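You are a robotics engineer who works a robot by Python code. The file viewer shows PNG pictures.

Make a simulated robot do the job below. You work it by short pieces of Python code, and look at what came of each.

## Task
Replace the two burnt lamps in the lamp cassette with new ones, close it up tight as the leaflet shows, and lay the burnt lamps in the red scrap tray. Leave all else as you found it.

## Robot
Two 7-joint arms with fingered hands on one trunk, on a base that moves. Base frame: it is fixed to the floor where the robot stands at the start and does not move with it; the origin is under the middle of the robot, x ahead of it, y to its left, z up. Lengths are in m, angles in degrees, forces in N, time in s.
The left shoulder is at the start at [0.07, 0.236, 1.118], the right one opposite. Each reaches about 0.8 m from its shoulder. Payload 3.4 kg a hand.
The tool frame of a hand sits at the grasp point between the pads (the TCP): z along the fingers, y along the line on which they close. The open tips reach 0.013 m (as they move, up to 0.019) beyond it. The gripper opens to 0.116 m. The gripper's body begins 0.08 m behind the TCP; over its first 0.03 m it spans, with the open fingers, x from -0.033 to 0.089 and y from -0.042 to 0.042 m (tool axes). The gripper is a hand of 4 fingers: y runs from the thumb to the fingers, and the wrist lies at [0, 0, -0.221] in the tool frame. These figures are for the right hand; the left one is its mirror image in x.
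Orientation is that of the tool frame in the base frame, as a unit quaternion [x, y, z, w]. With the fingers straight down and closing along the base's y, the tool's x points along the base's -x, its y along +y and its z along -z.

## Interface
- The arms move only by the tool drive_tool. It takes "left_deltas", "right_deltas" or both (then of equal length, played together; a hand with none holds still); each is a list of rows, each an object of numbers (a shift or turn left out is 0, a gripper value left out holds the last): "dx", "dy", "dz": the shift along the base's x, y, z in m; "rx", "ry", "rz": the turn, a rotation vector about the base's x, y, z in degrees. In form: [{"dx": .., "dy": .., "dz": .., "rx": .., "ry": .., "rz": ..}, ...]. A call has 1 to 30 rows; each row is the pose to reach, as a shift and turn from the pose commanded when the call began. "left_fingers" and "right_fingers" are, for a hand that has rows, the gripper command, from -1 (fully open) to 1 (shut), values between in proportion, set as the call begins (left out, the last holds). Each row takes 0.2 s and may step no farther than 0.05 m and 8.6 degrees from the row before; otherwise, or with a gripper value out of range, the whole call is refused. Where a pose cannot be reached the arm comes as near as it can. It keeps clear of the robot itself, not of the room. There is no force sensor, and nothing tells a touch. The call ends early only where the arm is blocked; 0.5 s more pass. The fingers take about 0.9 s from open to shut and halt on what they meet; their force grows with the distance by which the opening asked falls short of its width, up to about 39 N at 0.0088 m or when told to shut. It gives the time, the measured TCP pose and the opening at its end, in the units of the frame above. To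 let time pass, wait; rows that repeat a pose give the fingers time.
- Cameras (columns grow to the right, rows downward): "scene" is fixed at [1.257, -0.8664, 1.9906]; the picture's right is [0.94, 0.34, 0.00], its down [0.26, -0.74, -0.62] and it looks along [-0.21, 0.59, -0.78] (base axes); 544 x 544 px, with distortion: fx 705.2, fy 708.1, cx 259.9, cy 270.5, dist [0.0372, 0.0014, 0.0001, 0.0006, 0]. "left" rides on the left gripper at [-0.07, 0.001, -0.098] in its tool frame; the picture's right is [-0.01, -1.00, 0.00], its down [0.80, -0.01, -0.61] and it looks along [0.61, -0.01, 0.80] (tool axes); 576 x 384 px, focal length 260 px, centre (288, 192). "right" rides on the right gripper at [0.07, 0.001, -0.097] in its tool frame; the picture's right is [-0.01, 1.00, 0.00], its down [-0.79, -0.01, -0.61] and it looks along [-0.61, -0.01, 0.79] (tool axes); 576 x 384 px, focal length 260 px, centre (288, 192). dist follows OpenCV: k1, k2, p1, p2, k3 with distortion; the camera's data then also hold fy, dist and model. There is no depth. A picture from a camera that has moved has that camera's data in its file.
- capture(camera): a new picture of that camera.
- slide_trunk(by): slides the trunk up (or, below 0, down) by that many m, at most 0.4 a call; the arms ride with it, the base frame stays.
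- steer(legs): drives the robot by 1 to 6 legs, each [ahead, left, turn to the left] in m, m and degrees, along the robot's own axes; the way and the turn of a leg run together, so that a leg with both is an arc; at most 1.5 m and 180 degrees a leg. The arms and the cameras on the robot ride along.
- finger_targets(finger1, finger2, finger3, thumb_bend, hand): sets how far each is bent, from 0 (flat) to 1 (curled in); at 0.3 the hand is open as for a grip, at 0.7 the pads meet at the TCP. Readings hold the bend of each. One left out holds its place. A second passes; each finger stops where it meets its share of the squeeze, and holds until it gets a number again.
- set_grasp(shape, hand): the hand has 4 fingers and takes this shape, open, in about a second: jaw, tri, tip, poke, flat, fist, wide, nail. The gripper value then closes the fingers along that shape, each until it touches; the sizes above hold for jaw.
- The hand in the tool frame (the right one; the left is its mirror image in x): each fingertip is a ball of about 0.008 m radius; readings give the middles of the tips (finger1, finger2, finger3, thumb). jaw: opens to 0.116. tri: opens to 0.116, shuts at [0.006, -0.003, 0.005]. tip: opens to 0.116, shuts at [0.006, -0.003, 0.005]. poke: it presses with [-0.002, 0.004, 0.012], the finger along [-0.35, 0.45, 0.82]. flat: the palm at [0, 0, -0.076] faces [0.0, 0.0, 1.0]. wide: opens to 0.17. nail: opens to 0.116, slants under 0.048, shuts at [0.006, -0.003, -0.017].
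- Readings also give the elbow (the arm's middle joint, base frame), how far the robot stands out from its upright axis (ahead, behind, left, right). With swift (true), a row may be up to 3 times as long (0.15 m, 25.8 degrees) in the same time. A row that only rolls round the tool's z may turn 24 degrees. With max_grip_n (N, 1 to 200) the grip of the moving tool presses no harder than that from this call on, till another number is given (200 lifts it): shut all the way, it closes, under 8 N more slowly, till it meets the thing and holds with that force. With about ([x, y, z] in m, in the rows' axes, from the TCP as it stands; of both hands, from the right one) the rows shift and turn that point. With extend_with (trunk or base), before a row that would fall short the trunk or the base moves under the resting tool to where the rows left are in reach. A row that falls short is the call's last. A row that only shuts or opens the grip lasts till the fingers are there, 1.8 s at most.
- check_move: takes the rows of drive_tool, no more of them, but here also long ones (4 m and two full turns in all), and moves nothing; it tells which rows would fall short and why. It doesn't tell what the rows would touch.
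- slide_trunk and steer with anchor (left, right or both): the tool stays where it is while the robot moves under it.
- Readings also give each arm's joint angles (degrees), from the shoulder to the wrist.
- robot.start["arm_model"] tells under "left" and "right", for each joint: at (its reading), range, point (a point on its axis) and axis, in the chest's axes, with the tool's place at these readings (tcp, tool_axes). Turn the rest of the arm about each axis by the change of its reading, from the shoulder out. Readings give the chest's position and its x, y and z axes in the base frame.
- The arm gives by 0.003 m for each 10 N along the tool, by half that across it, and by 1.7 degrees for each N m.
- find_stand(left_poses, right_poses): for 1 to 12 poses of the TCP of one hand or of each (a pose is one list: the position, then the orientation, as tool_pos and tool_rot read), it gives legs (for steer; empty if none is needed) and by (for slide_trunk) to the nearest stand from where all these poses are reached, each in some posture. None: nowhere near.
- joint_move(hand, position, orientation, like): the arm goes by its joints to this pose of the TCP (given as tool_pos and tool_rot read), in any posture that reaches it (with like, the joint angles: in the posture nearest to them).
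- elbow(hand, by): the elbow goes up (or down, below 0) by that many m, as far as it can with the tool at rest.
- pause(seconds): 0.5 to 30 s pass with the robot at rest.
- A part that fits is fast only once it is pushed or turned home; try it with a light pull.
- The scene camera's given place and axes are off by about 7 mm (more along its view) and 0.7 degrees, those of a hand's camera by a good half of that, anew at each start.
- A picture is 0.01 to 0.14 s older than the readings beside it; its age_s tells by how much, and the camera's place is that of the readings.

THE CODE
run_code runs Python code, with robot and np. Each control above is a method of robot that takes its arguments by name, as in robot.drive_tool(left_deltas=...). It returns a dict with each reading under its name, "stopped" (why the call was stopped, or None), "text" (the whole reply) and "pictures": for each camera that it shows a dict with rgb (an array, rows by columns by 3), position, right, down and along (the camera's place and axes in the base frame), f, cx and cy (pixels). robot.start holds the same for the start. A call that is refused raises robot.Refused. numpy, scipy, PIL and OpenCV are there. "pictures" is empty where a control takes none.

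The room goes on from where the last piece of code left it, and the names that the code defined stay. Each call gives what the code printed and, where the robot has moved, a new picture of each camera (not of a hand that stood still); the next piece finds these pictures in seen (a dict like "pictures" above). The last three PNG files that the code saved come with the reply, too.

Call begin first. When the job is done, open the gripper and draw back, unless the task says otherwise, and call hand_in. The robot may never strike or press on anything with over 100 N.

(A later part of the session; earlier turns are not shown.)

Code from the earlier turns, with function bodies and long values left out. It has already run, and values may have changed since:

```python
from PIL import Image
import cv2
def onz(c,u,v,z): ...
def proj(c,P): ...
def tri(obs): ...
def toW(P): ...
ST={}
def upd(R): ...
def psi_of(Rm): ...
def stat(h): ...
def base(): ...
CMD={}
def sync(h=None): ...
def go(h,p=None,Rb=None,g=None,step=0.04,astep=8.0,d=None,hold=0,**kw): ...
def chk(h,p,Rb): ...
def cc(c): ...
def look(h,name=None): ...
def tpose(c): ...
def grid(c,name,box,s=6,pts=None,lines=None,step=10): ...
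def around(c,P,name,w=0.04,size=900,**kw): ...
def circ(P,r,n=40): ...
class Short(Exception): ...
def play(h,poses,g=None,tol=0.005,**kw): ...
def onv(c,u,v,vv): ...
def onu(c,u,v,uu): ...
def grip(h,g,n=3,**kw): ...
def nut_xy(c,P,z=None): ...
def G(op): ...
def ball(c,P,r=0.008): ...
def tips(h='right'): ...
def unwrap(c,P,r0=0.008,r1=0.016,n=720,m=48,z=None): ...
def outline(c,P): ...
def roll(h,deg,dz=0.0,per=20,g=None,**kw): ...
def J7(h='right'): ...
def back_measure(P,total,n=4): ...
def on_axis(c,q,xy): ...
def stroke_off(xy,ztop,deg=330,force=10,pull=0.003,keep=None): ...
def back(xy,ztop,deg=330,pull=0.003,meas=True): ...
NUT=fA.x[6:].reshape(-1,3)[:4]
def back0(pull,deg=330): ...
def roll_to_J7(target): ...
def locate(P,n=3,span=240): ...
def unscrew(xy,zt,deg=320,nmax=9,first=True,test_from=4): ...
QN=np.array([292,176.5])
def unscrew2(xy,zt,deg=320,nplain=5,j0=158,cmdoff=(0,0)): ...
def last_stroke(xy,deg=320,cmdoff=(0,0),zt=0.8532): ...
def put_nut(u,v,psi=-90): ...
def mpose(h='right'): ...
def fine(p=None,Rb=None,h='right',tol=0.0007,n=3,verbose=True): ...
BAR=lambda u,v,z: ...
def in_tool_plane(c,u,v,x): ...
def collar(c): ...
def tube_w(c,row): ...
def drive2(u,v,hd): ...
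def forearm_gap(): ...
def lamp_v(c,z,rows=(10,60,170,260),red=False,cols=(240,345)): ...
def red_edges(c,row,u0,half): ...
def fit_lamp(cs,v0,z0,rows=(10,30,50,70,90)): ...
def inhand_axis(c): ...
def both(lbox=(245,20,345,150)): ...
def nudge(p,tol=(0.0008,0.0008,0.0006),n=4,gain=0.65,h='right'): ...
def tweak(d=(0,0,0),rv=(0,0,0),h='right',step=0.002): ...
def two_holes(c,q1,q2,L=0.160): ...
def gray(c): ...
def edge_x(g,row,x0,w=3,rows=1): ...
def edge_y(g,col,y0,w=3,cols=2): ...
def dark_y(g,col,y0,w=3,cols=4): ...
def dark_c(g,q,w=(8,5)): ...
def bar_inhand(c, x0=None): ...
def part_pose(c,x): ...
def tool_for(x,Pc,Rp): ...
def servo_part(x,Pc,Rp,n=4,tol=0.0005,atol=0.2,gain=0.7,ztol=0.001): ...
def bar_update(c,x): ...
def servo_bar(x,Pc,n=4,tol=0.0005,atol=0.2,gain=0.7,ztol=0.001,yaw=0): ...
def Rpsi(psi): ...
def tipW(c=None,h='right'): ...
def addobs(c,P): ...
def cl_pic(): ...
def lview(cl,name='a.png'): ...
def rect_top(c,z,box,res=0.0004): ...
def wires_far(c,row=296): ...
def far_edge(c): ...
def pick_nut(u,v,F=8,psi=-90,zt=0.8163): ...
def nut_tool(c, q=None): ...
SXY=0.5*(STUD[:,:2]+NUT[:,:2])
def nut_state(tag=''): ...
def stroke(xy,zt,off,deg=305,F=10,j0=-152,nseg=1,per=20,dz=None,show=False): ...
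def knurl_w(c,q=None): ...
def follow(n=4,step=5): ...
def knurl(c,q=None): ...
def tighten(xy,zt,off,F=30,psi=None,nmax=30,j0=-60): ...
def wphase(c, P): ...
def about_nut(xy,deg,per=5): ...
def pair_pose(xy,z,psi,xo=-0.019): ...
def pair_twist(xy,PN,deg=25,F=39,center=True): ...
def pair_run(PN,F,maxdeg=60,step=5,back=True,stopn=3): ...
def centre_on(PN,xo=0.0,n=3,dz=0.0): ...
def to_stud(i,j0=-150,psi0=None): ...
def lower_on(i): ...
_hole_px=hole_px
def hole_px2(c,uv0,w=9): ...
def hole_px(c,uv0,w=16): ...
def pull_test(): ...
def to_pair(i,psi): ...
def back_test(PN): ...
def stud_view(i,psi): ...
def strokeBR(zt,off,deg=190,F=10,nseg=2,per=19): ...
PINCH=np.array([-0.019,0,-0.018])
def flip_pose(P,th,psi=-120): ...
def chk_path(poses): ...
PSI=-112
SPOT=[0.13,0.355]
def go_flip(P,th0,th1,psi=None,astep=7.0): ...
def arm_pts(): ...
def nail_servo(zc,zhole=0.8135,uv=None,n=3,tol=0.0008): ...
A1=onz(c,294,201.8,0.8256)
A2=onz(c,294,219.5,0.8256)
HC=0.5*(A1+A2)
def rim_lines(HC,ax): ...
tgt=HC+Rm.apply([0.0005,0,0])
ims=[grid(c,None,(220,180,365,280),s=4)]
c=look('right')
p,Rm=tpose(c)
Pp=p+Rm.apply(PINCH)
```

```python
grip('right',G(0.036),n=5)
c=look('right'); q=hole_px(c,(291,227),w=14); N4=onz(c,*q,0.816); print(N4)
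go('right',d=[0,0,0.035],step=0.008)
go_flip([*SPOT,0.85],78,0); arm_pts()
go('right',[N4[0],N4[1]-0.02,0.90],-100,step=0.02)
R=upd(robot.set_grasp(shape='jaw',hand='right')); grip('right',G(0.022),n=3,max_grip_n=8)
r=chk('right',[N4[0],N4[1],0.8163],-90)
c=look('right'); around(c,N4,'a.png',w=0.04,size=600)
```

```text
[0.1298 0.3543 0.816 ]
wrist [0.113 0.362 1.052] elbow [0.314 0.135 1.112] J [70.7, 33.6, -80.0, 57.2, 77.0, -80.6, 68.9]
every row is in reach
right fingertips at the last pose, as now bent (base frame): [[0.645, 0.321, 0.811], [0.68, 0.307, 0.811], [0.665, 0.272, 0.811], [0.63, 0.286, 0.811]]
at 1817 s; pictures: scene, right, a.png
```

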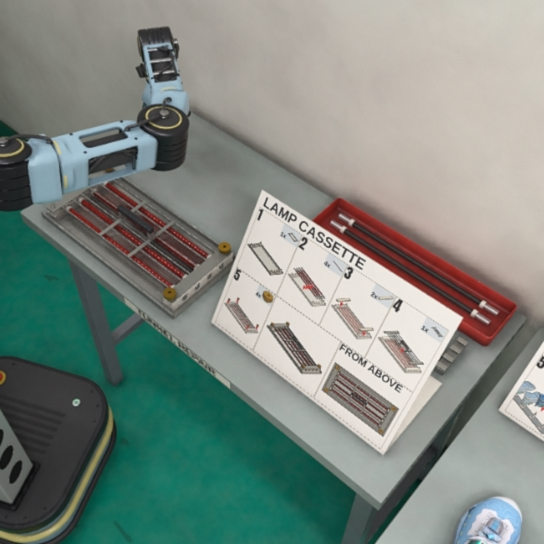

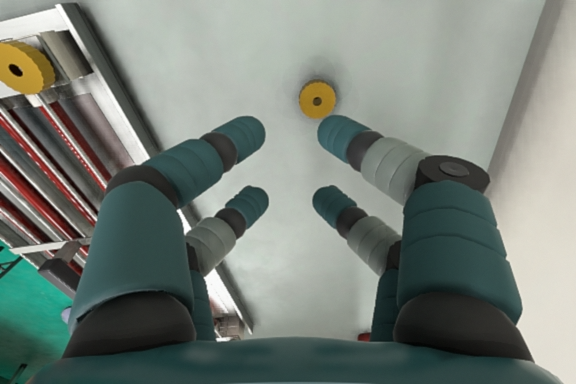

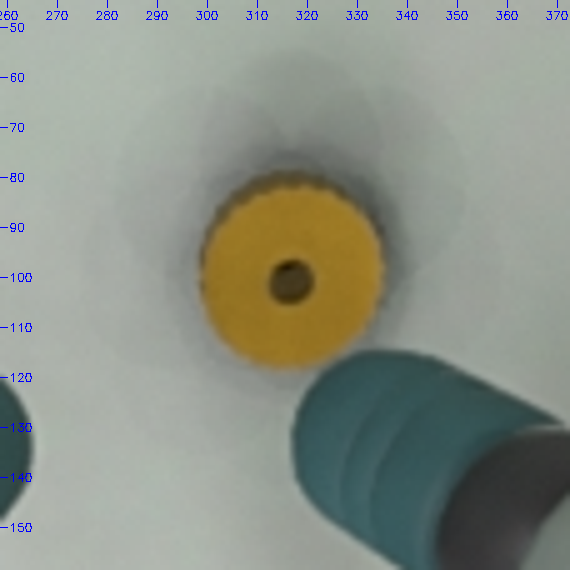

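```python
R=upd(robot.slide_trunk(by=0.04)); sync(); base()
chk_path([(np.array([N4[0],N4[1],0.8163]),Rpsi(-90)),(np.array([N4[0],N4[1],0.895]),Rpsi(-90)),(np.array([*SXY[0],0.895]),Rpsi(-90)),(np.array([*SXY[0],0.85]),Rpsi(-90))])
go('right',[*SXY[0],0.895],-90,step=0.04); arm_pts()
roll_to_J7(-150); go('right',[*SXY[0],0.868],step=0.012); arm_pts(); stat('right'); stat('left')
```

```text
base [ 0.0972 -0.287   0.    ] 114.0 chest [ 0.099  -0.2835  1.2283] [-0.734, 0.206]
every row is in reach
right fingertips at the last pose, as now bent (base frame): [[0.472, 0.048, 0.845], [0.507, 0.034, 0.845], [0.492, -0.002, 0.845], [0.457, 0.013, 0.845]]
wrist [0.073 0.04  1.113] elbow [0.368 0.116 1.13 ] J [63.4, 44.5, -89.0, 130.8, 63.8, -88.7, 110.2]
wrist [0.072 0.036 1.089] elbow [0.338 0.138 1.2  ] J [85.2, 39.2, -115.3, 128.2, 68.6, -70.9, -149.6]
right p [0.0733 0.0362 0.8679] psi 176.7 z [ 0.006  0.001 -1.   ] open 0.0208 J [85.2, 39.2, -115.3, 128.2, 68.6, -70.9, -149.6] elb [0.338 0.138 1.2  ] stop None
left p [-0.2473 -0.0765  1.    ] psi 130.1 z [-0.002 -0.001 -1.   ] open 0.0929 J [80.8, 74.4, -82.8, 138.2, -93.0, 90.8, 79.8] elb [-0.418 -0.331  1.218] stop None
at 1825 s; pictures: scene, right, left
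```

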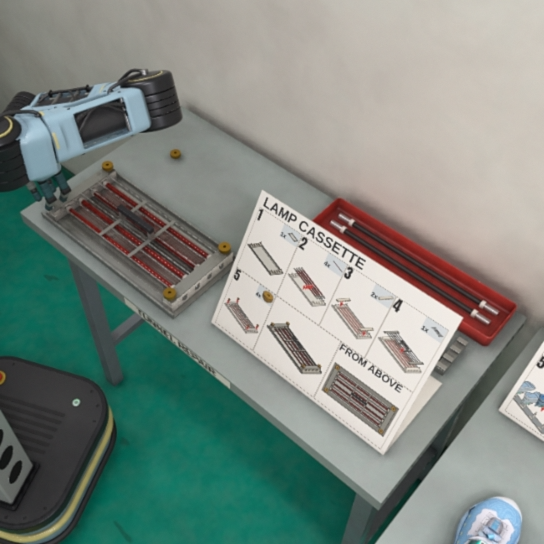

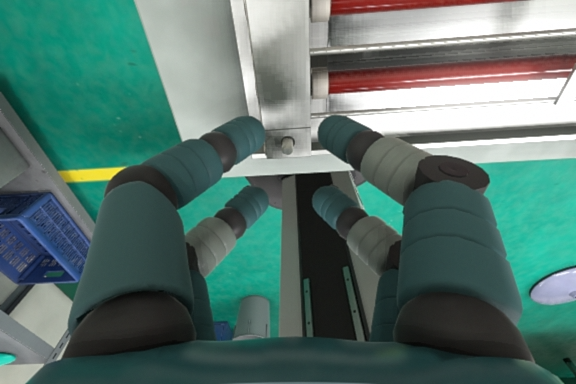

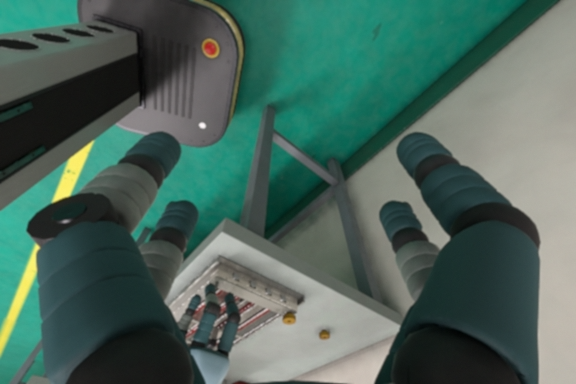

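```python
c=look('right'); uv=proj(c,[*SXY[0],0.8435])[0]
grid(c,'b.png',(int(uv[0])-15,int(uv[1])-20,int(uv[0])+15,int(uv[1])+10),s=14,step=5,pts=[[*SXY[0],0.8435]],lines=[circ([*SXY[0],0.8435],0.002)])
go('right',d=[0,0,0.027],step=0.02); roll('right',-90-psi_of(CMD['right'][1])%360,per=23); print(psi_of(CMD['right'][1]),J7())
c=pick_nut(N4[0],N4[1],zt=0.8160)
c=to_stud(0)
grid(c,'a.png',(240,125,345,225),s=6)
```

```text
-89.99999999999999 109.7
nut at [0.1284 0.3562 0.816 ]
  e [ 1.4  0.8 -2.2] [292.4758 177.0394]
  e [-1.   0.4  0.2] [291.6481 175.7022]
  e [ 0.8  0.  -0.1] [290.8567 178.5165]
gripped [291.7172 175.5687] [[19.5, 5.4, 5.5], [-18.5, 6.7, 5.0], [-18.9, -5.2, 4.9], [19.7, -6.3, 3.8]]
lifted [291.779  175.3875] 1839.0
in hand [0.     0.0046 0.0085]
nudge 3 [ 0.  -0.5  0.2] psi 177.27
right p [0.0663 0.0375 0.87  ] psi 177.3 z [ 0.007  0.007 -1.   ] open 0.0001 J [84.7, 37.9, -114.4, 127.2, 68.7, -71.6, -149.7] elb [0.33  0.142 1.198] stop None
at 1852 s; pictures: scene, right, b.png, a.png
```

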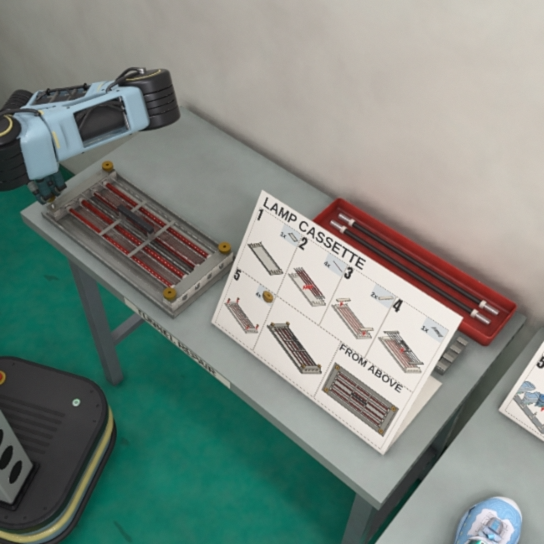

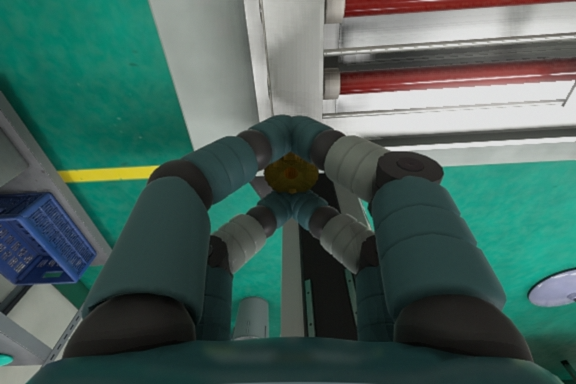

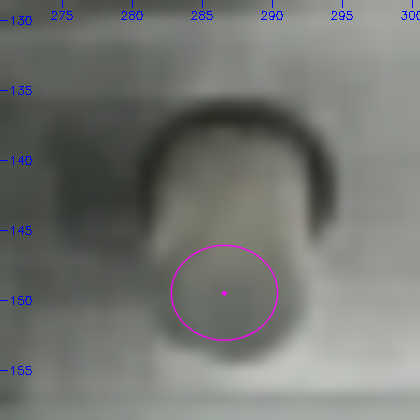

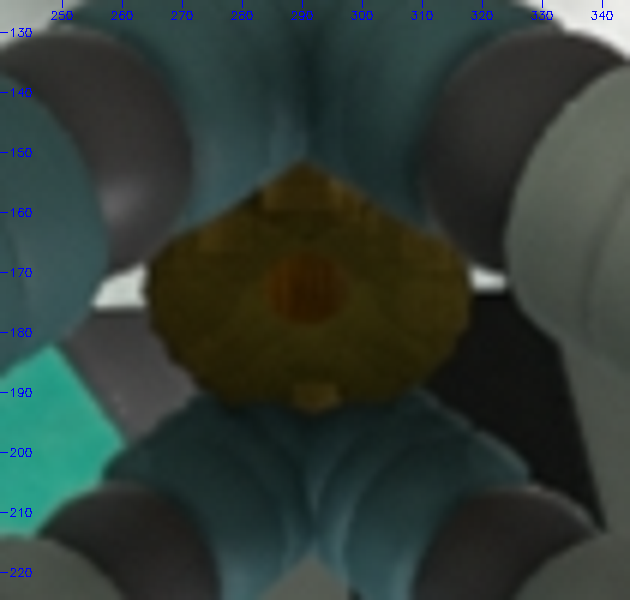

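```python
def hole_px3(c,uv0,w=8):
    S=4; W=w+12; x0,y0=int(uv0[0])-W,int(uv0[1])-W
    im=np.array(Image.fromarray(c['rgb']).crop((x0,y0,x0+2*W,y0+2*W)).resize((2*W*S,2*W*S),Image.BICUBIC)).astype(np.float32)
    y=np.log(im[...,1]+5); best=None
    for a,b in ((6.7,5.5),(6.2,4.7),(5.6,4.8)):
        yy,xx=np.mgrid[-10*S:10*S+1,-10*S:10*S+1]/S; r=np.sqrt((xx/a)**2+(yy/b)**2)
        ins=((r<0.95)&(r>0.6)).astype(np.float32); out=((r>1.1)&(r<1.45)).astype(np.float32); K=out/out.sum()-ins/ins.sum()
        Rr=cv2.filter2D(y,-1,K)[12*S:-12*S,12*S:-12*S]; j=np.unravel_index(Rr.argmax(),Rr.shape)
        if best is None or Rr[j]>best[0]: best=(Rr[j],np.array([x0+12+(j[1]+0.5)/S-0.5,y0+12+(j[0]+0.5)/S-0.5]))
    return best[1]
def hole_px(c,uv0,w=16):
    q=_hole_px(c,uv0,w); q3=hole_px3(c,uv0)
    if q is None or np.linalg.norm(q-q3)>2.5: q=q3
    return q
t=nut_tool(c); print(hole_px(c,QN),t)
assert abs(t[1])<0.001 and 0.002<t[2]<0.0045
tgt=np.array([SXY[0,0],SXY[0,1]-0.0002,0.8612+t[2]])
go('right',d=tgt-tpose(c)[0],step=0.005)
c=nudge(tgt,tol=(0.0006,0.0006,0.001),n=2)
q0=hole_px(c,QN); print(q0)
for k in range(3):
    go('right',d=[0,0,-0.0028],step=0.0015); c,P,q=nut_state(k)
    if q[1]>q0[1]+2.0 or tpose(c)[0][2]-CMD['right'][0][2]>0.003: break
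grid(c,'a.png',(240,125,345,225),s=6)
```

```text
[290.875 173.625] [0.     0.0001 0.0026]
nudge 2 [-0.5  0.5 -0.9] psi 177.26
[290.375 173.125]
0 q [290.6 172.9] nut [0.0724 0.0368 0.8597] tcp [0.0724 0.0367 0.8629] cmd [0.0701 0.0378 0.8602] J7 -149.6 t 1855.9
1 q [290.1 172.6] nut [0.0724 0.0372 0.8552] tcp [0.0726 0.0372 0.8586] cmd [0.0701 0.0378 0.8574] J7 -149.6 t 1856.9
2 q [291.6 173.9] nut [0.0723 0.0376 0.854 ] tcp [0.0718 0.0376 0.8564] cmd [0.0701 0.0378 0.8546] J7 -149.6 t 1858.0
at 1858 s; pictures: scene, right, a.png
```

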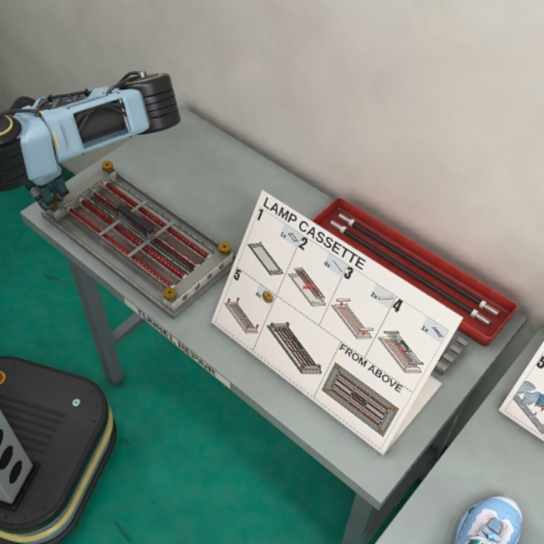

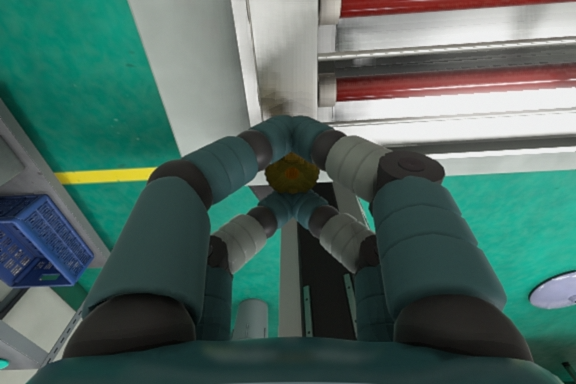

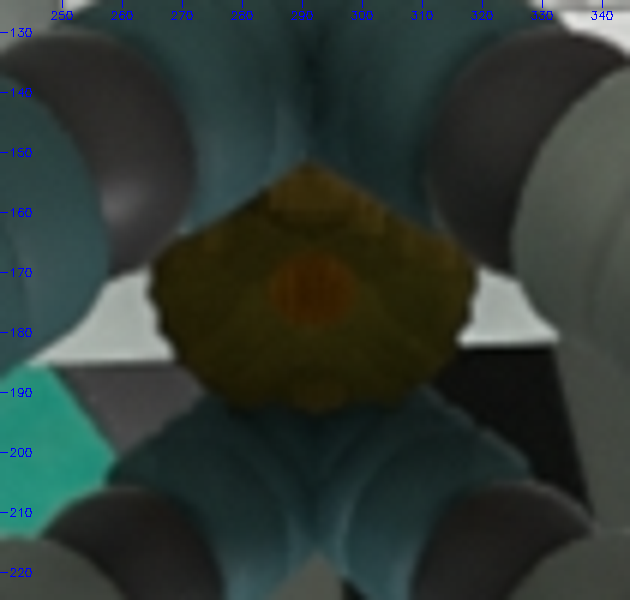

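```python
ims=[]
go('right',d=[0.0008,-0.0004,-0.0005],step=0.002)
for k in range(3):
    roll('right',-100,dz=-0.0004,per=15); c,P,q=nut_state(k); print('   on axis',on_axis(c,q,SXY[0]).round(4)); ims.append(grid(c,None,(250,135,335,215),s=5))
Image.fromarray(np.hstack(ims)).save('a.png')
print(pull_test()); stat('right')
```

```text
0 q [286.3 175.9] nut [0.072  0.0359 0.8529] tcp [0.0715 0.034  0.8537] cmd [0.0709 0.0374 0.8537] J7 -54.2 t 1860.7
   on axis [0.0717 0.036  0.8525]
1 q [291.4 175.6] nut [0.072  0.037  0.8528] tcp [0.0722 0.0369 0.8539] cmd [0.0709 0.0374 0.8533] J7 41.3 t 1862.8
   on axis [0.0721 0.0373 0.8524]
2 q [292.5 176.3] nut [0.0723 0.0371 0.8526] tcp [0.0719 0.0364 0.8529] cmd [0.0709 0.0374 0.8529] J7 135.3 t 1864.7
   on axis [0.072  0.0373 0.8531]
pre q [292.4 176.2] nut [0.0723 0.037  0.8525] tcp [0.0719 0.0364 0.8529] cmd [0.0709 0.0374 0.8529] J7 135.3 t 1864.7
pull q [294.6 172.9] nut [0.0725 0.0373 0.8515] tcp [0.0716 0.0358 0.8547] cmd [0.0709 0.0374 0.8559] J7 135.4 t 1865.9
-3.3658795162277784
right p [0.0721 0.0361 0.8544] psi -122.4 z [-0.002  0.002 -1.   ] open 0.0001 J [42.9, 42.4, -76.8, 127.0, 50.6, -93.6, 135.2] elb [0.376 0.08  1.073] stop None
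at 1867 s; pictures: scene, right, a.png
```

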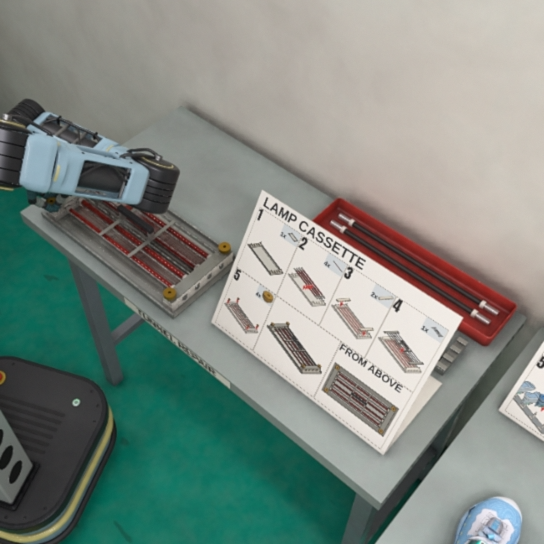

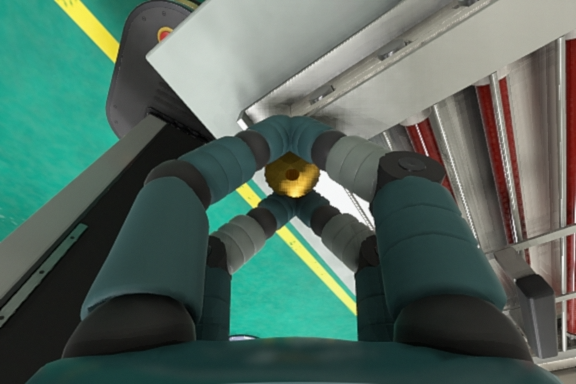

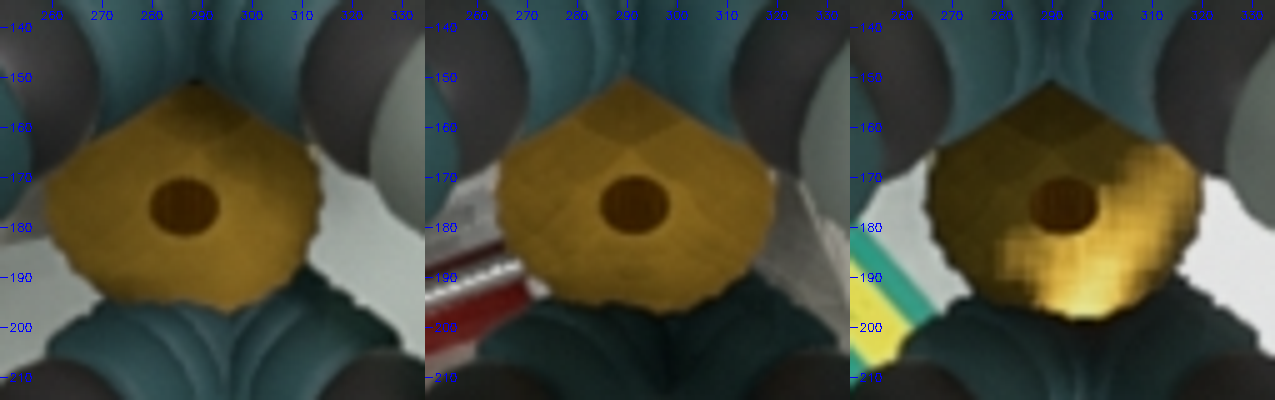

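```python
grip('right',G(0.03),n=3); c=look('right'); print(on_axis(c,hole_px(c,QN),SXY[0]))
go('right',d=[0,0,0.03],step=0.008)
R=upd(robot.slide_trunk(by=0.05)); sync()
drive2(0.078,-0.325,114.0)
go('right',[*SXY[0],0.89],step=0.03); roll_to_J7(-150); go('right',[*SXY[0],0.856],step=0.008)
c=nudge([*SXY[0],0.8525],tol=(0.0007,0.0007,0.001),n=3); OFF=CMD['right'][0][:2]-tpose(c)[0][:2]; print(OFF); arm_pts()
OFF=np.clip(OFF,-0.0012,0.0012)
for zt in (0.8522,0.8515,0.8508):
    c=stroke(SXY[0],zt,OFF,nseg=3)
arm_pts()
```

```text
[0.072  0.0372 0.852 ]
base [ 0.0972 -0.287   0.    ] 114.0 chest [ 0.0981 -0.2855  1.2808] [-0.789, 0.151]
None
base [ 0.0835 -0.3272  0.    ] 114.1 chest [ 0.0797 -0.3226  1.2817] [-0.788, 0.152]
nudge 3 [-0.3 -0.3 -0.6] psi 166.09
[-0.0024 -0.0003]
wrist [0.071 0.037 1.074] elbow [0.34  0.091 1.209] J [74.6, 43.0, -114.4, 117.8, 61.4, -66.1, -148.8]
stroke q [289.4 176.7] tcp [0.0728 0.0386 0.8519] z [0.8532 0.8524 0.8527 0.8512] mean 0.8524 knurl [(12.0, 0.085), (5.1, 0.05), (0.5, 0.051), (2.4, 0.052)] J7 138.3
stroke q [289.7 176.2] tcp [0.0724 0.0377 0.8518] z [0.8521 0.8513 0.8499 0.8513] mean 0.8511 knurl [(9.3, 0.059), (8.7, 0.049), (7.2, 0.054), (12.2, 0.038)] J7 136.0
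stroke q [290. 176.] tcp [0.0724 0.0376 0.8513] z [0.8518 0.8511 0.8501 0.8507] mean 0.8509 knurl [(0.2, 0.071), (12.4, 0.048), (11.0, 0.057), (9.9, 0.055)] J7 136.5
wrist [0.073 0.037 1.072] elbow [0.374 0.013 1.102] J [31.4, 44.0, -68.1, 117.5, 44.6, -87.9, 136.5]
at 1917 s; pictures: scene, right, left
```

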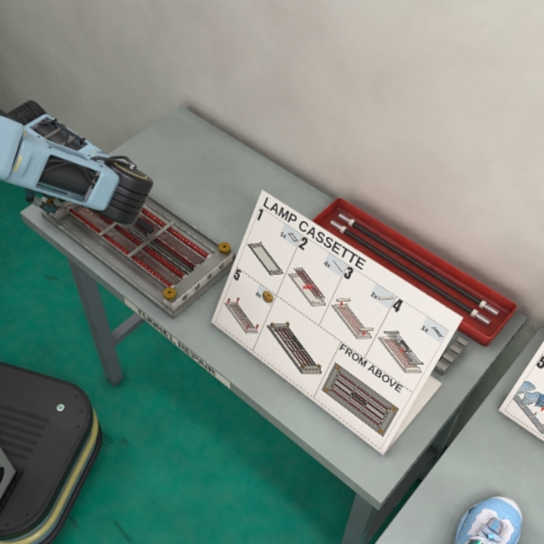

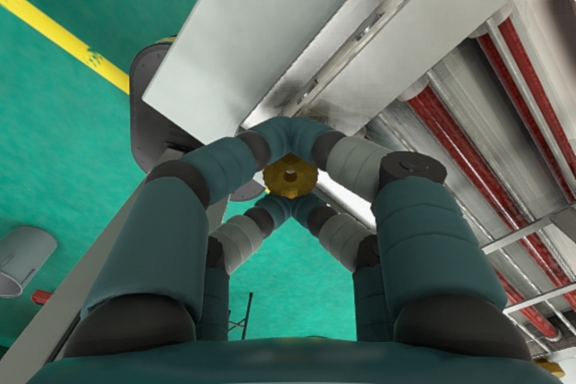

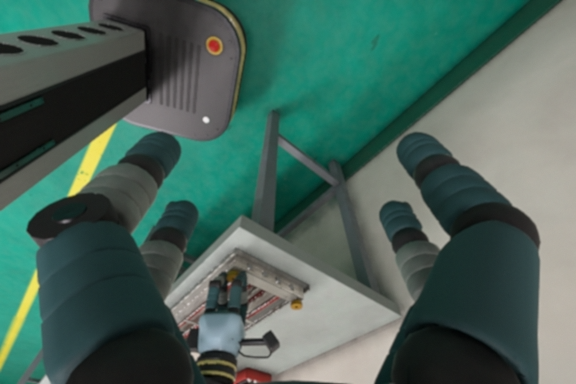

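```python
c=stroke(SXY[0],0.8501,OFF,nseg=3,deg=285); dk,dp=follow()
for k in range(3):
    c=stroke(SXY[0],0.8495,OFF,nseg=1,deg=80,j0=-80); dk,dp=follow()
    if dk<0.6*dp: break
PN=to_pair(0,10)
for k in range(2): out,c=pair_run(PN,39,maxdeg=45,stopn=4)
stat('right')
```

```text
stroke q [290.  175.5] tcp [0.0717 0.0379 0.8509] z [0.8511 0.8505 0.8478 0.849 ] mean 0.8496 knurl [(3.8, 0.062), (3.3, 0.05), (0.2, 0.043), (13.8, 0.026)] J7 118.3
  follow: dpsi [-4.9 -4.9 -4.9 -5.1] dknurl [-1.2  0.8  0.4 -0.8] amp [0.026, 0.033, 0.029, 0.034, 0.043]
stroke q [289.5 175.2] tcp [0.0715 0.0371 0.8504] z [0.8512 0.849 ] mean 0.8501 knurl [(3.4, 0.049), (8.4, 0.047)] J7 -2.8
  follow: dpsi [-4.4 -5.3 -4.8 -5. ] dknurl [-4.5 -6.3 -5.5 -2.3] amp [0.047, 0.055, 0.056, 0.026, 0.061]
F 39 steps [3.8 4.3 6.4 4.3 5.1 6.3 1.7 6.9 4. ] sum 42.8 of 45 phase 2.3 -> 14.8 pos [0.0717 0.0364 0.8494] tips y 16.0 -16.9 -> [-19.3, 16.0, 3.9] [-19.1, -16.9, 3.8]
F 39 steps [4.4 4.4 7.  3.9 5.  4.5 1.1 6.8 2.7] sum 39.8 of 45 phase 14.7 -> 1.4 pos [0.0711 0.0364 0.8494] tips y 17.0 -17.3 -> [-19.0, 17.0, 4.4] [-19.1, -17.3, 3.9]
right p [0.0754 0.0186 0.8487] psi 10.0 z [ 0.001 -0.003 -1.   ] open 0.0357 J [52.1, 46.9, -93.0, 119.9, 51.6, -77.5, 2.0] elb [0.367 0.057 1.154] stop None
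at 1977 s; pictures: scene, right
```

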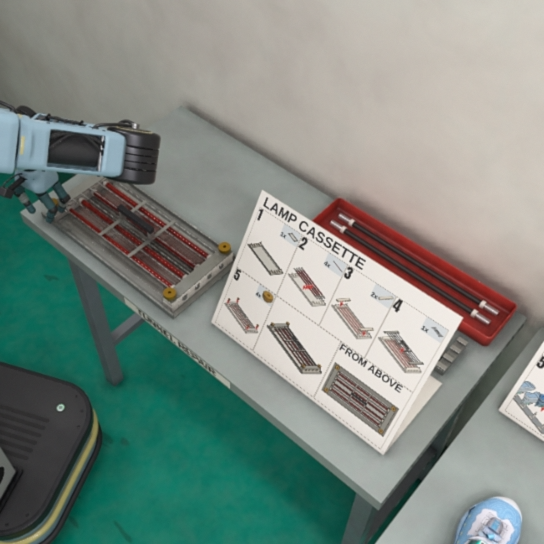

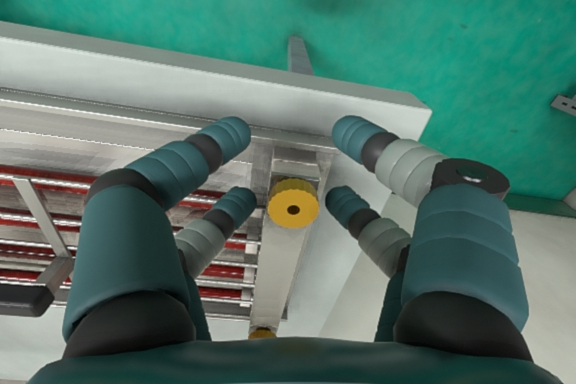

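```python
for k in range(3):
    out,c=pair_run(PN,39,maxdeg=30,stopn=4)
    if sum(out)<0.72*5*len(out): break
```

```text
F 39 steps [ 3.1  3.7  6.1  4.1  5.  -0.2] sum 21.8 of 30 phase 1.3 -> 6.9 pos [0.072  0.0366 0.8494] tips y 15.7 -16.7 -> [-18.7, 15.7, 4.2] [-19.5, -17.1, 3.4]
F 39 steps [-2.2  1.   0.5  4.5  4.   4.2] sum 12.0 of 30 phase 6.3 -> 11.0 pos [0.0723 0.037  0.8494] tips y 17.5 -16.4 -> [-19.1, 17.5, 3.9] [-18.7, -16.4, 3.6]
at 2002 s; pictures: scene
```

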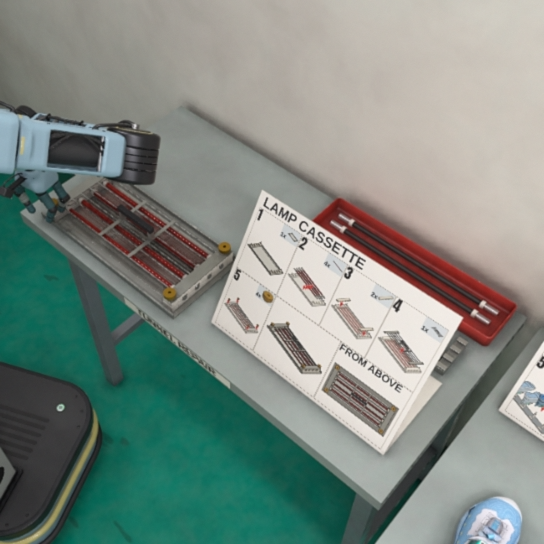

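```python
def height(i,psis):
    oo=[]
    go('right',d=[0,0,0.868-CMD['right'][0][2]],step=0.008)
    for k,ps in enumerate(psis):
        d=ps-psis[k-1] if k else (ps-psi_of(CMD['right'][1])+180)%360-180
        roll('right',d,per=22); go('right',[*SXY[i],0.866],step=0.01)
        c=look('right'); q=hole_px(c,proj(c,[*SXY[i],0.8494])[0]); oo.append((c,*q))
    Q,e=tri(oo); print('nut',i,Q.round(4),e,'original',NUT[i]); return oo
HH={}
HH[0]=height(0,[10,100,40,-50,-110])
roll('right',120,per=22)
go('right',d=[0,0,0.03],step=0.02); go('right',[*SXY[1],0.895],10,step=0.04)
HH[1]=height(1,[10,100,40,-50,-140])
OFF=np.array([-0.0009,-0.0008]); go('right',d=[0,0,-0.012],step=0.008)
PN=to_pair(1,10); out,c=pair_run(PN,25,maxdeg=25,stopn=5)
```

```text
nut 0 [0.0716 0.0371 0.8497] [0.0004, 0.0005, 0.0005, 0.0007, 0.0003] original [0.0721 0.0378 0.8497]
nut 1 [0.0715 0.1969 0.8493] [0.0004, 0.0005, 0.0005, 0.0006, 0.0004] original [0.0726 0.1974 0.85  ]
F 25 steps [1.9 5.2 4.5 4.4 5. ] sum 21.0 of 25 phase 15.0 -> 11.5 pos [0.0717 0.1967 0.8494] tips y 16.0 -14.0 -> [-18.5, 16.0, 4.1] [-19.1, -14.0, 5.5]
at 2041 s; pictures: scene, right
```

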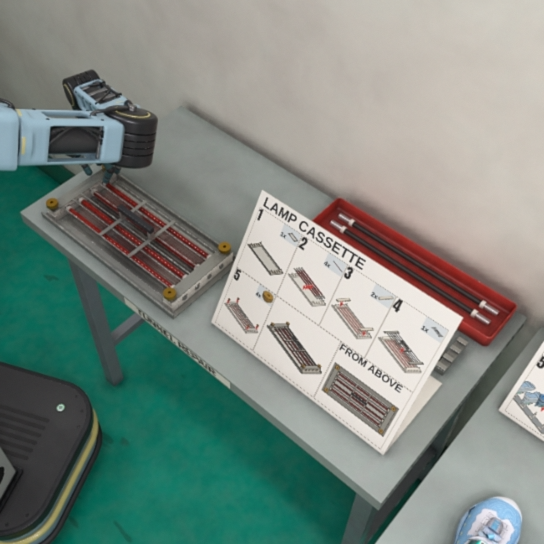

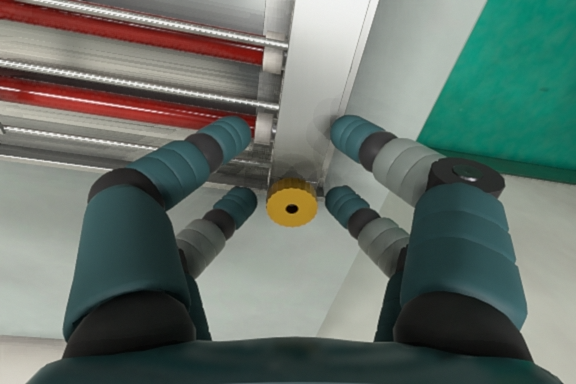

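```python
go('right',d=[0,0,0.02],step=0.008); go('right',d=[0,0,0.028],step=0.02)
go('right',[*SXY[2],0.897],0,step=0.04)
HH[2]=height(2,[0,80,20,-80,-170])
OFF=np.array([-0.0008,-0.0008]); go('right',d=[0,0,-0.012],step=0.008)
PN=to_pair(2,-20); out,c=pair_run(PN,39,maxdeg=25,stopn=5)
go('right',d=[0,0,0.02],step=0.008); go('right',d=[0,0,0.02],step=0.02)
go('right',[0.42,0.08,0.89],-70,step=0.04); go('right',[*SXY[3],0.89],-70,step=0.03); forearm_gap()
HH[3]=height(3,[-70,-20,-110,-160,-200])
OFF=np.array([0.0004,-0.0008]); go('right',d=[0,0,-0.012],step=0.008)
PN=to_pair(3,-40); out,c=pair_run(PN,25,maxdeg=25,stopn=5)
```

```text
nut 2 [0.4418 0.0373 0.8491] [0.0004, 0.0002, 0.0004, 0.0006, 0.0007] original [0.4413 0.0366 0.8495]
F 39 steps [3.4 4.8 4.5 4.6 3.1] sum 20.4 of 25 phase 10.3 -> 4.8 pos [0.4416 0.0366 0.8494] tips y 15.5 -17.3 -> [-18.5, 15.5, 4.6] [-19.1, -17.3, 4.1]
forearm axis to leaflet top 0.098 elbow [ 0.517 -0.052  1.272]
nut 3 [0.4413 0.1975 0.8487] [0.0004, 0.0006, 0.0008, 0.0005, 0.0007] original [0.4424 0.1964 0.8494]
SHORT stopped in row 1 (right hand): the arm was blocked; the commanded pose is now the measured one err [-0.0117 -0.0053  0.0026] 1.3164357974244163
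time_s: 2103.0
left_tool_pos: [0.1072, 0.0148, 1.0483]
left_tool_rot: [0.988, 0.154, 0.0, 0.0]
left_opening: 0.0929
left_shape: jaw
left_bend: [0.38, 0.38, 0.38, 0.38]
left_fingertips: [[-0.019, 0.0539, 0.0053], [0.0188, 0.0537, 0.0055], [0.0182, -0.0554, 0.0042], [-0.019, -0.0539, 0.0052]]
left_joint angles: [81.6, 74.3, -82.1, 138.0, -91.7, 91.7, 79.7]
left_elbow: [-0.1452, -0.1551, 1.2634]
right_tool_pos: [0.8506, 0.03, 0.8498]
right_tool_rot: [-0.076, 0.997, -0.002, -0.007]
right_opening: 0.
right p [0.4123 0.1821 0.8498] psi -59.0 z [-0.011 -0.01  -1.   ] open 0.0007 J [37.3, 90.5, -75.8, 95.5, 87.4, -51.7, -1.6] elb [ 0.512 -0.037  1.259] stop stopped in row 1 (right hand): the arm was blocked; the commanded pose is now the measured one
Traceback (most recent call last):
  File "code194", line 11, in <module>
    PN=to_pair(3,-40); out,c=pair_run(PN,25,maxdeg=25,stopn=5)
                             ~~~~~~~~^^^^^^^^^^^^^^^^^^^^^^^^^
  File "code156", line 11, in pair_run
    about_nut(ctr,-step); c=look('right'); k1=wphase(c,PN)[0]; out.append((k0-k1-step/2+7.5)%15-7.5+step/2); k0=k1
    ~~~~~~~~~^^^^^^^^^^^
  File "code153", line 20, in about_nut
    return play('right',ps)
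  File "code15", line 12, in play
    print('SHORT',R['stopped'],'err',p-CMD[h][0],ea); print(R['text'][:500]); stat(h); sync(h); raise Short()
                                                                                                ^^^^^^^^^^^^^
Short
at 2103 s; pictures: scene, right
```

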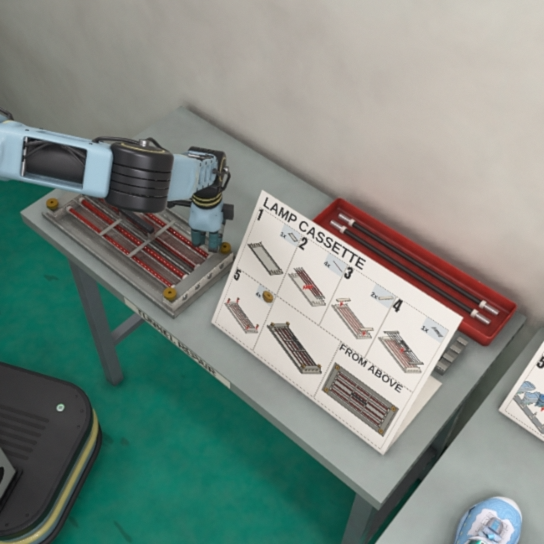

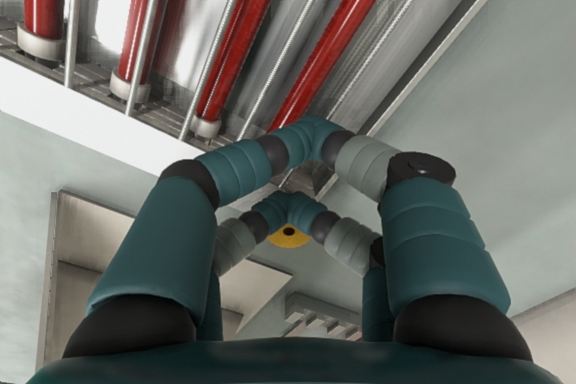

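```python
upd(robot.drive_tool(right_deltas=[{}]*4,right_fingers=G(0.036))); sync(); stat('right')
go('right',d=[0,0,0.02],step=0.006)
go('right',[*SXY[3],0.868],-70,step=0.01)
c=look('right'); PN=np.array([*SXY[3],0.8488]); print(wphase(c,PN))
go('right',[0.36,0.117,0.91],-90,step=0.02)
c=look('right'); grid(c,'a.png',(130,120,450,330),s=3,step=20,pts=[[*SXY[2],0.849],[*SXY[3],0.849]])
```

```text
right p [0.4163 0.1828 0.8475] psi -59.1 z [-0.004 -0.006 -1.   ] open 0.036 J [37.3, 90.8, -75.8, 95.8, 86.6, -51.8, -1.0] elb [ 0.51  -0.039  1.256] stop None
(12.4, 0.042, array([0.4417, 0.1981, 0.8488]))
at 2109 s; pictures: scene, right, a.png
```

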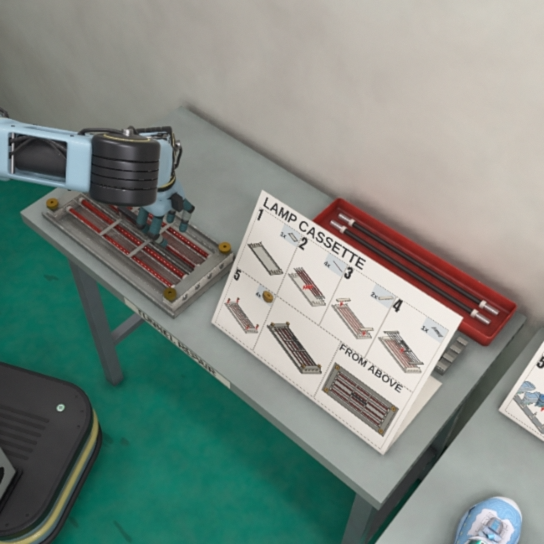

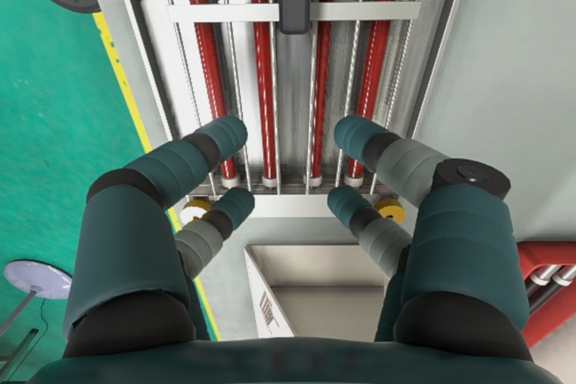

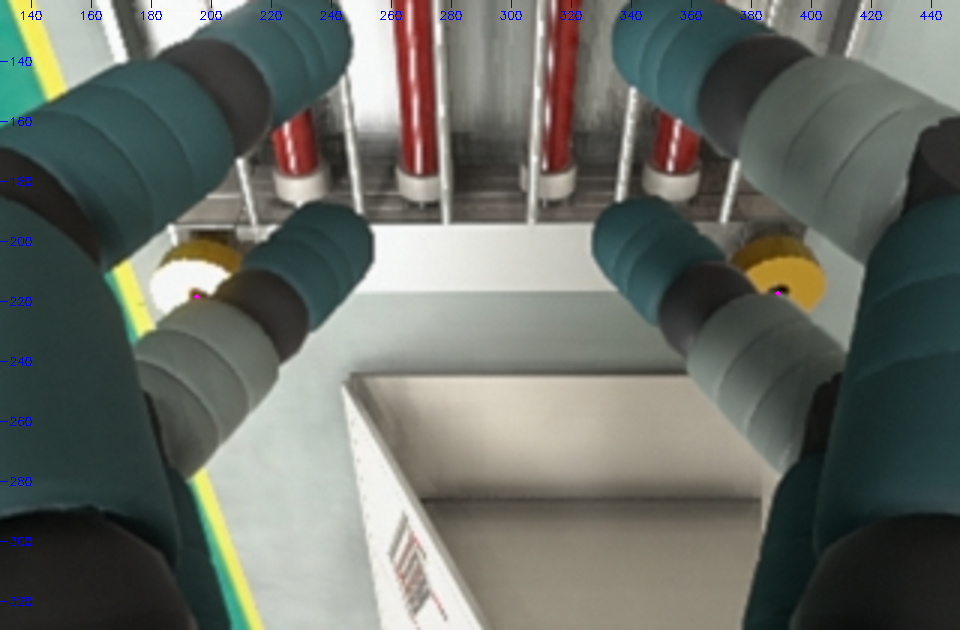

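```python
def light_check(i,psi,zt):
    PN=np.array([*SXY[i],zt])
    go('right',[*SXY[i],0.893],psi,g=G(0.032),step=0.04); go('right',[*SXY[i],0.851],psi,step=0.012)
    c=centre_on(PN); ph0=wphase(c,PN)
    grip('right',1.0,n=4,max_grip_n=10); roll('right',-22.5,per=7.5)
    grip('right',G(0.032),n=3); roll('right',22.5,per=12); c=look('right'); ph1=wphase(c,PN)
    print('nut',i,'phase',ph0[:2],'->',ph1[:2],'(would shift by 7.5 if it turned)')
    go('right',d=[0,0,0.018],step=0.008); go('right',d=[0,0,0.025],step=0.02)
light_check(3,-60,0.849); light_check(2,-20,0.849); light_check(0,0,0.8495); light_check(1,0,0.8493)
```

```text
nut 3 phase (12.7, 0.046) -> (12.8, 0.044) (would shift by 7.5 if it turned)
nut 2 phase (4.2, 0.048) -> (4.2, 0.055) (would shift by 7.5 if it turned)
nut 0 phase (10.3, 0.047) -> (13.0, 0.045) (would shift by 7.5 if it turned)
nut 1 phase (11.4, 0.051) -> (9.6, 0.047) (would shift by 7.5 if it turned)
at 2158 s; pictures: scene, right
```

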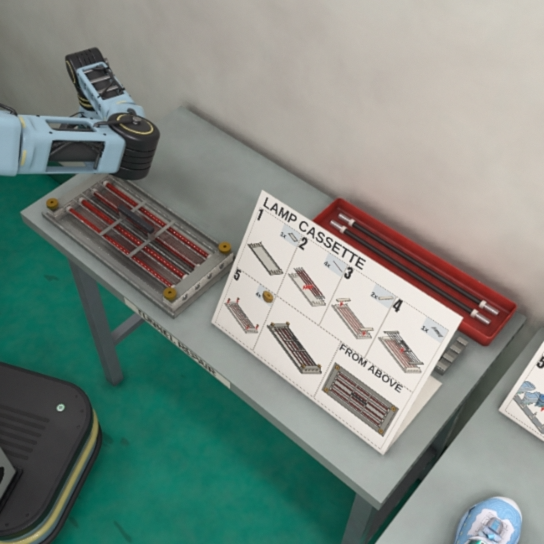

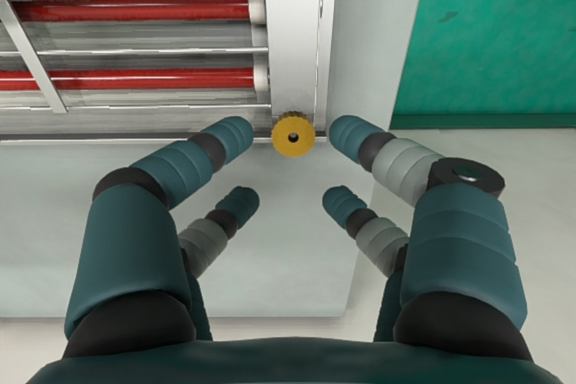

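```python
def light_steps(i,psi,zt,n=6):
    PN=np.array([*SXY[i],zt])
    go('right',[*SXY[i],0.893],psi,g=G(0.032),step=0.04); go('right',[*SXY[i],0.851],psi,step=0.012)
    c=centre_on(PN); ph0=wphase(c,PN)
    grip('right',1.0,n=4,max_grip_n=10); ks=[wphase(look('right'),PN)[0]]
    for k in range(n):
        roll('right',-5,per=5); ks.append(wphase(look('right'),PN)[0])
    grip('right',G(0.032),n=3); pa=wphase(look('right'),PN); roll('right',5*n,per=12); c=look('right'); ph1=wphase(c,PN)
    print('nut',i,'phase',ph0[:2],'during',ks,'open',pa[:2],'->',ph1[:2])
    go('right',d=[0,0,0.018],step=0.008); go('right',d=[0,0,0.025],step=0.02)
light_steps(1,0,0.8493); light_steps(0,0,0.8495)
```

```text
nut 1 phase (9.3, 0.045) during [9.4, 9.4, 8.6, 9.4, 9.2, 8.9, 8.7] open (9.6, 0.049) -> (9.3, 0.04)
nut 0 phase (12.8, 0.039) during [12.3, 12.8, 0.9, 7.7, 8.0, 0.8, 0.9] open (0.6, 0.062) -> (1.2, 0.056)
at 2189 s; pictures: scene, right
```

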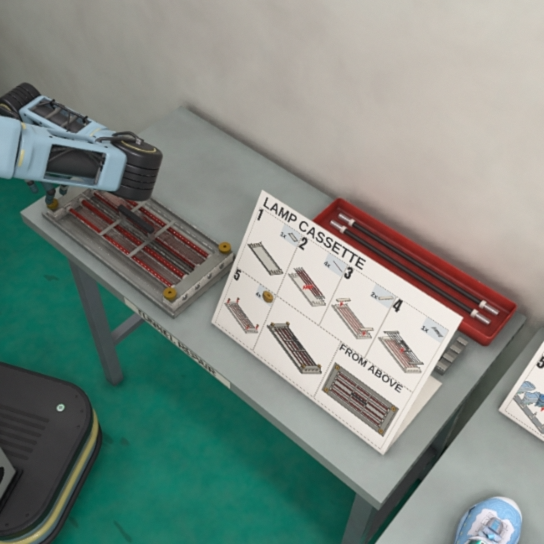

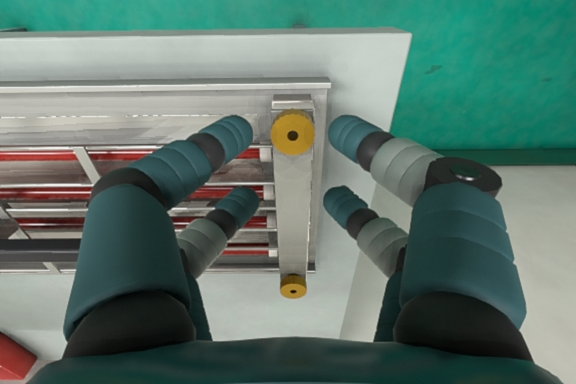

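```python
def pair_run2(PN,F,maxdeg=30,step=5):
    for k in range(4):
        c=look('right'); p,Rm=tpose(c); t=wphase(c,PN)[2]; e=t-(p+Rm.apply([-0.019,0,0]))
        if np.abs(e).max()<0.0008 or k==3: break
        go('right',d=e*0.8,step=0.003)
    ph0=wphase(c,PN); ctr=(ph0[2]+CMD['right'][0]-p)[:2]; q0=hole_px(c,proj(c,PN)[0])
    grip('right',1.0,n=4,max_grip_n=F)
    ks=[wphase(look('right'),PN)[0]]; dq=[]; n=0
    for k in range(int(maxdeg/step)):
        about_nut(ctr,-step); n+=1; c=look('right'); ks.append(wphase(c,PN)[0]); q=hole_px(c,proj(c,PN)[0]); dq.append(round(q[1]-q0[1],1))
        if abs(dq[-1])>3.0: print('sliding off'); break
    grip('right',G(0.034),n=3); about_nut(ctr,step*n,per=8)
    c=look('right'); ph1=wphase(c,PN); out=(-np.diff(ks)+1.5)%15-1.5
    print('F',F,'phase',ph0[0],'during',ks,'->',ph1[0],'steps',out.round(1),'dq',[float(x) for x in dq]); return out,c
OFF=np.array([-0.0008,-0.0002]); go('right',d=[0,0,-0.04],step=0.01)
PN=to_pair(0,10)
for k in range(2): out,c=pair_run2(PN,39,maxdeg=35)
```

```text
F 39 phase 0.7 during [1.2, 14.6, 13.3, 8.9, 4.2, 0.0, 11.1, 0.2] -> 6.6 steps [ 1.6  1.3  4.4  4.7  4.2  3.9 10.9] dq [1.0, 1.1, 1.0, 0.9, 0.9, 1.2, 0.6]
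sliding off
F 39 phase 7.5 during [7.4, 9.1] -> 7.4 steps [13.3] dq [5.4]
at 2217 s; pictures: scene, right
```

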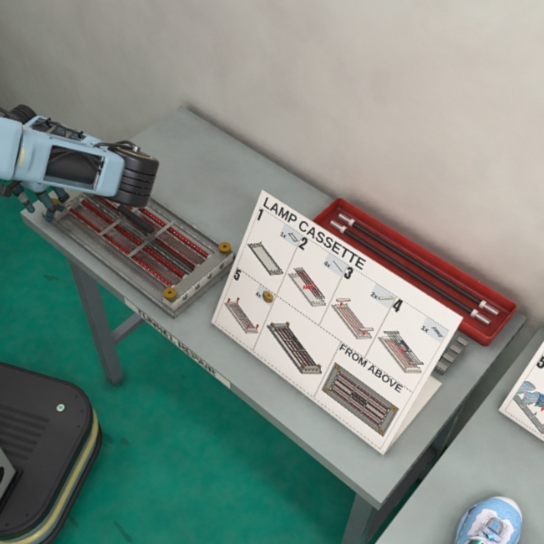

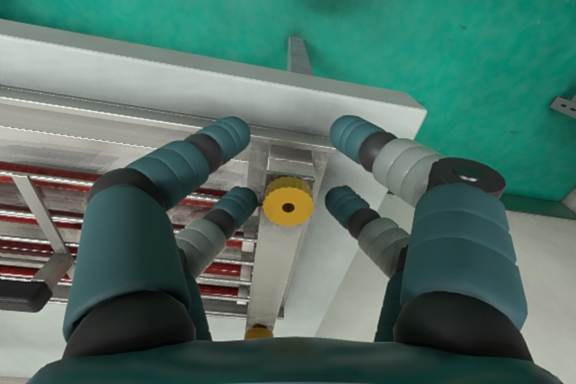

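```python
go('right',d=[0,0,0.018],step=0.008); go('right',d=[0,0,0.025],step=0.02)
light_steps(0,0,0.8495,n=7)
light_steps(0,-70,0.8495,n=7)
```

```text
nut 0 phase (6.9, 0.054) during [8.2, 7.5, 8.3, 9.8, 5.9, 7.5, 7.5, 6.8] open (7.0, 0.054) -> (7.2, 0.058)
nut 0 phase (7.3, 0.061) during [7.0, 7.4, 7.5, 8.7, 6.3, 6.8, 7.6, 7.9] open (11.3, 0.069) -> (11.0, 0.072)
at 2254 s; pictures: scene, right
```

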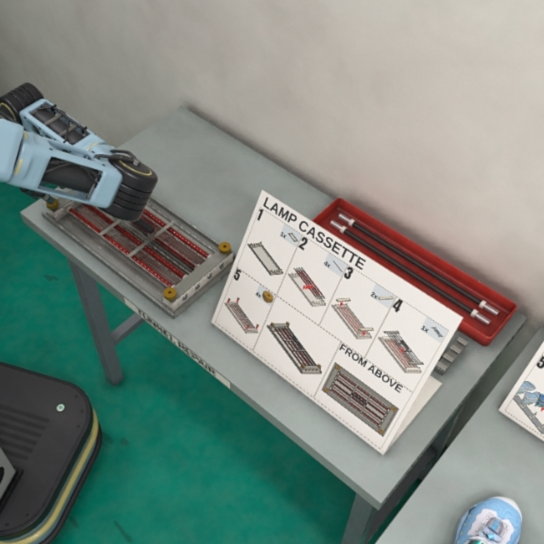

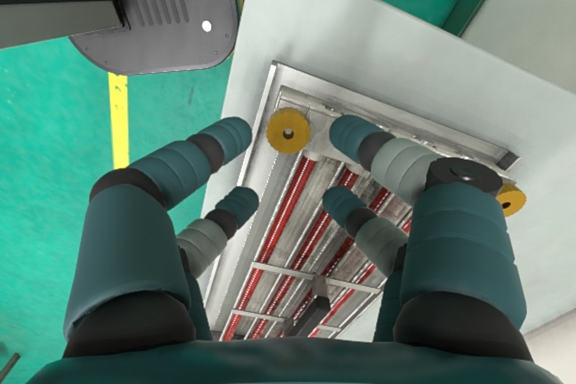

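```python
def visit(i,psi,zt):
    PN=np.array([*SXY[i],zt])
    go('right',[*SXY[i],0.893],psi,g=G(0.032),step=0.04); go('right',[*SXY[i],0.851],psi,step=0.012)
    return PN,centre_on(PN)
def light_pull(i,PN):
    c=look('right'); ph0=wphase(c,PN); z0=on_axis(c,hole_px(c,proj(c,PN)[0]),SXY[i])[2]
    grip('right',1.0,n=4,max_grip_n=10); c=look('right'); q0=hole_px(c,QN); t0=tpose(c)[0][2]
    go('right',d=[0,0,0.004],step=0.0015,hold=2); c=look('right'); q1=hole_px(c,QN); t1=tpose(c)[0][2]; z1=on_axis(c,q1,SXY[i])[2]
    grip('right',G(0.032),n=3); c=look('right'); ph1=wphase(c,PN)
    print('pull nut',i,'hand rose %.1f mm, nut slid in fingers %.1f mm'%((t1-t0)*1000,(q0[1]-q1[1])/1.25),'z %.4f -> %.4f'%(z0,z1),'phase',ph0[0],ph1[0])
    go('right',d=[0,0,0.014],step=0.008); go('right',d=[0,0,0.025],step=0.02)
PN,c=visit(0,-30,0.8495); ph0=wphase(c,PN); q0=hole_px(c,QN)
grip('right',1.0,n=4,max_grip_n=20); ks=[wphase(look('right'),PN)[0]]; n=0
for k in range(6):
    roll('right',5,per=5); n+=1; c=look('right'); ks.append(wphase(c,PN)[0])
    if np.linalg.norm(hole_px(c,QN)-q0)>6: print('sliding'); break
grip('right',G(0.032),n=3); roll('right',-5*n,per=12); print('ccw test',ph0[0],ks,wphase(look('right'),PN)[0])
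light_pull(0,PN)
```

```text
ccw test 11.9 [11.1, 10.8, 10.5, 11.0, 10.6, 12.4, 10.9] 11.3
pull nut 0 hand rose 3.0 mm, nut slid in fingers 2.1 mm z 0.8502 -> 0.8491 phase 11.2 11.5
at 2275 s; pictures: scene, right
```

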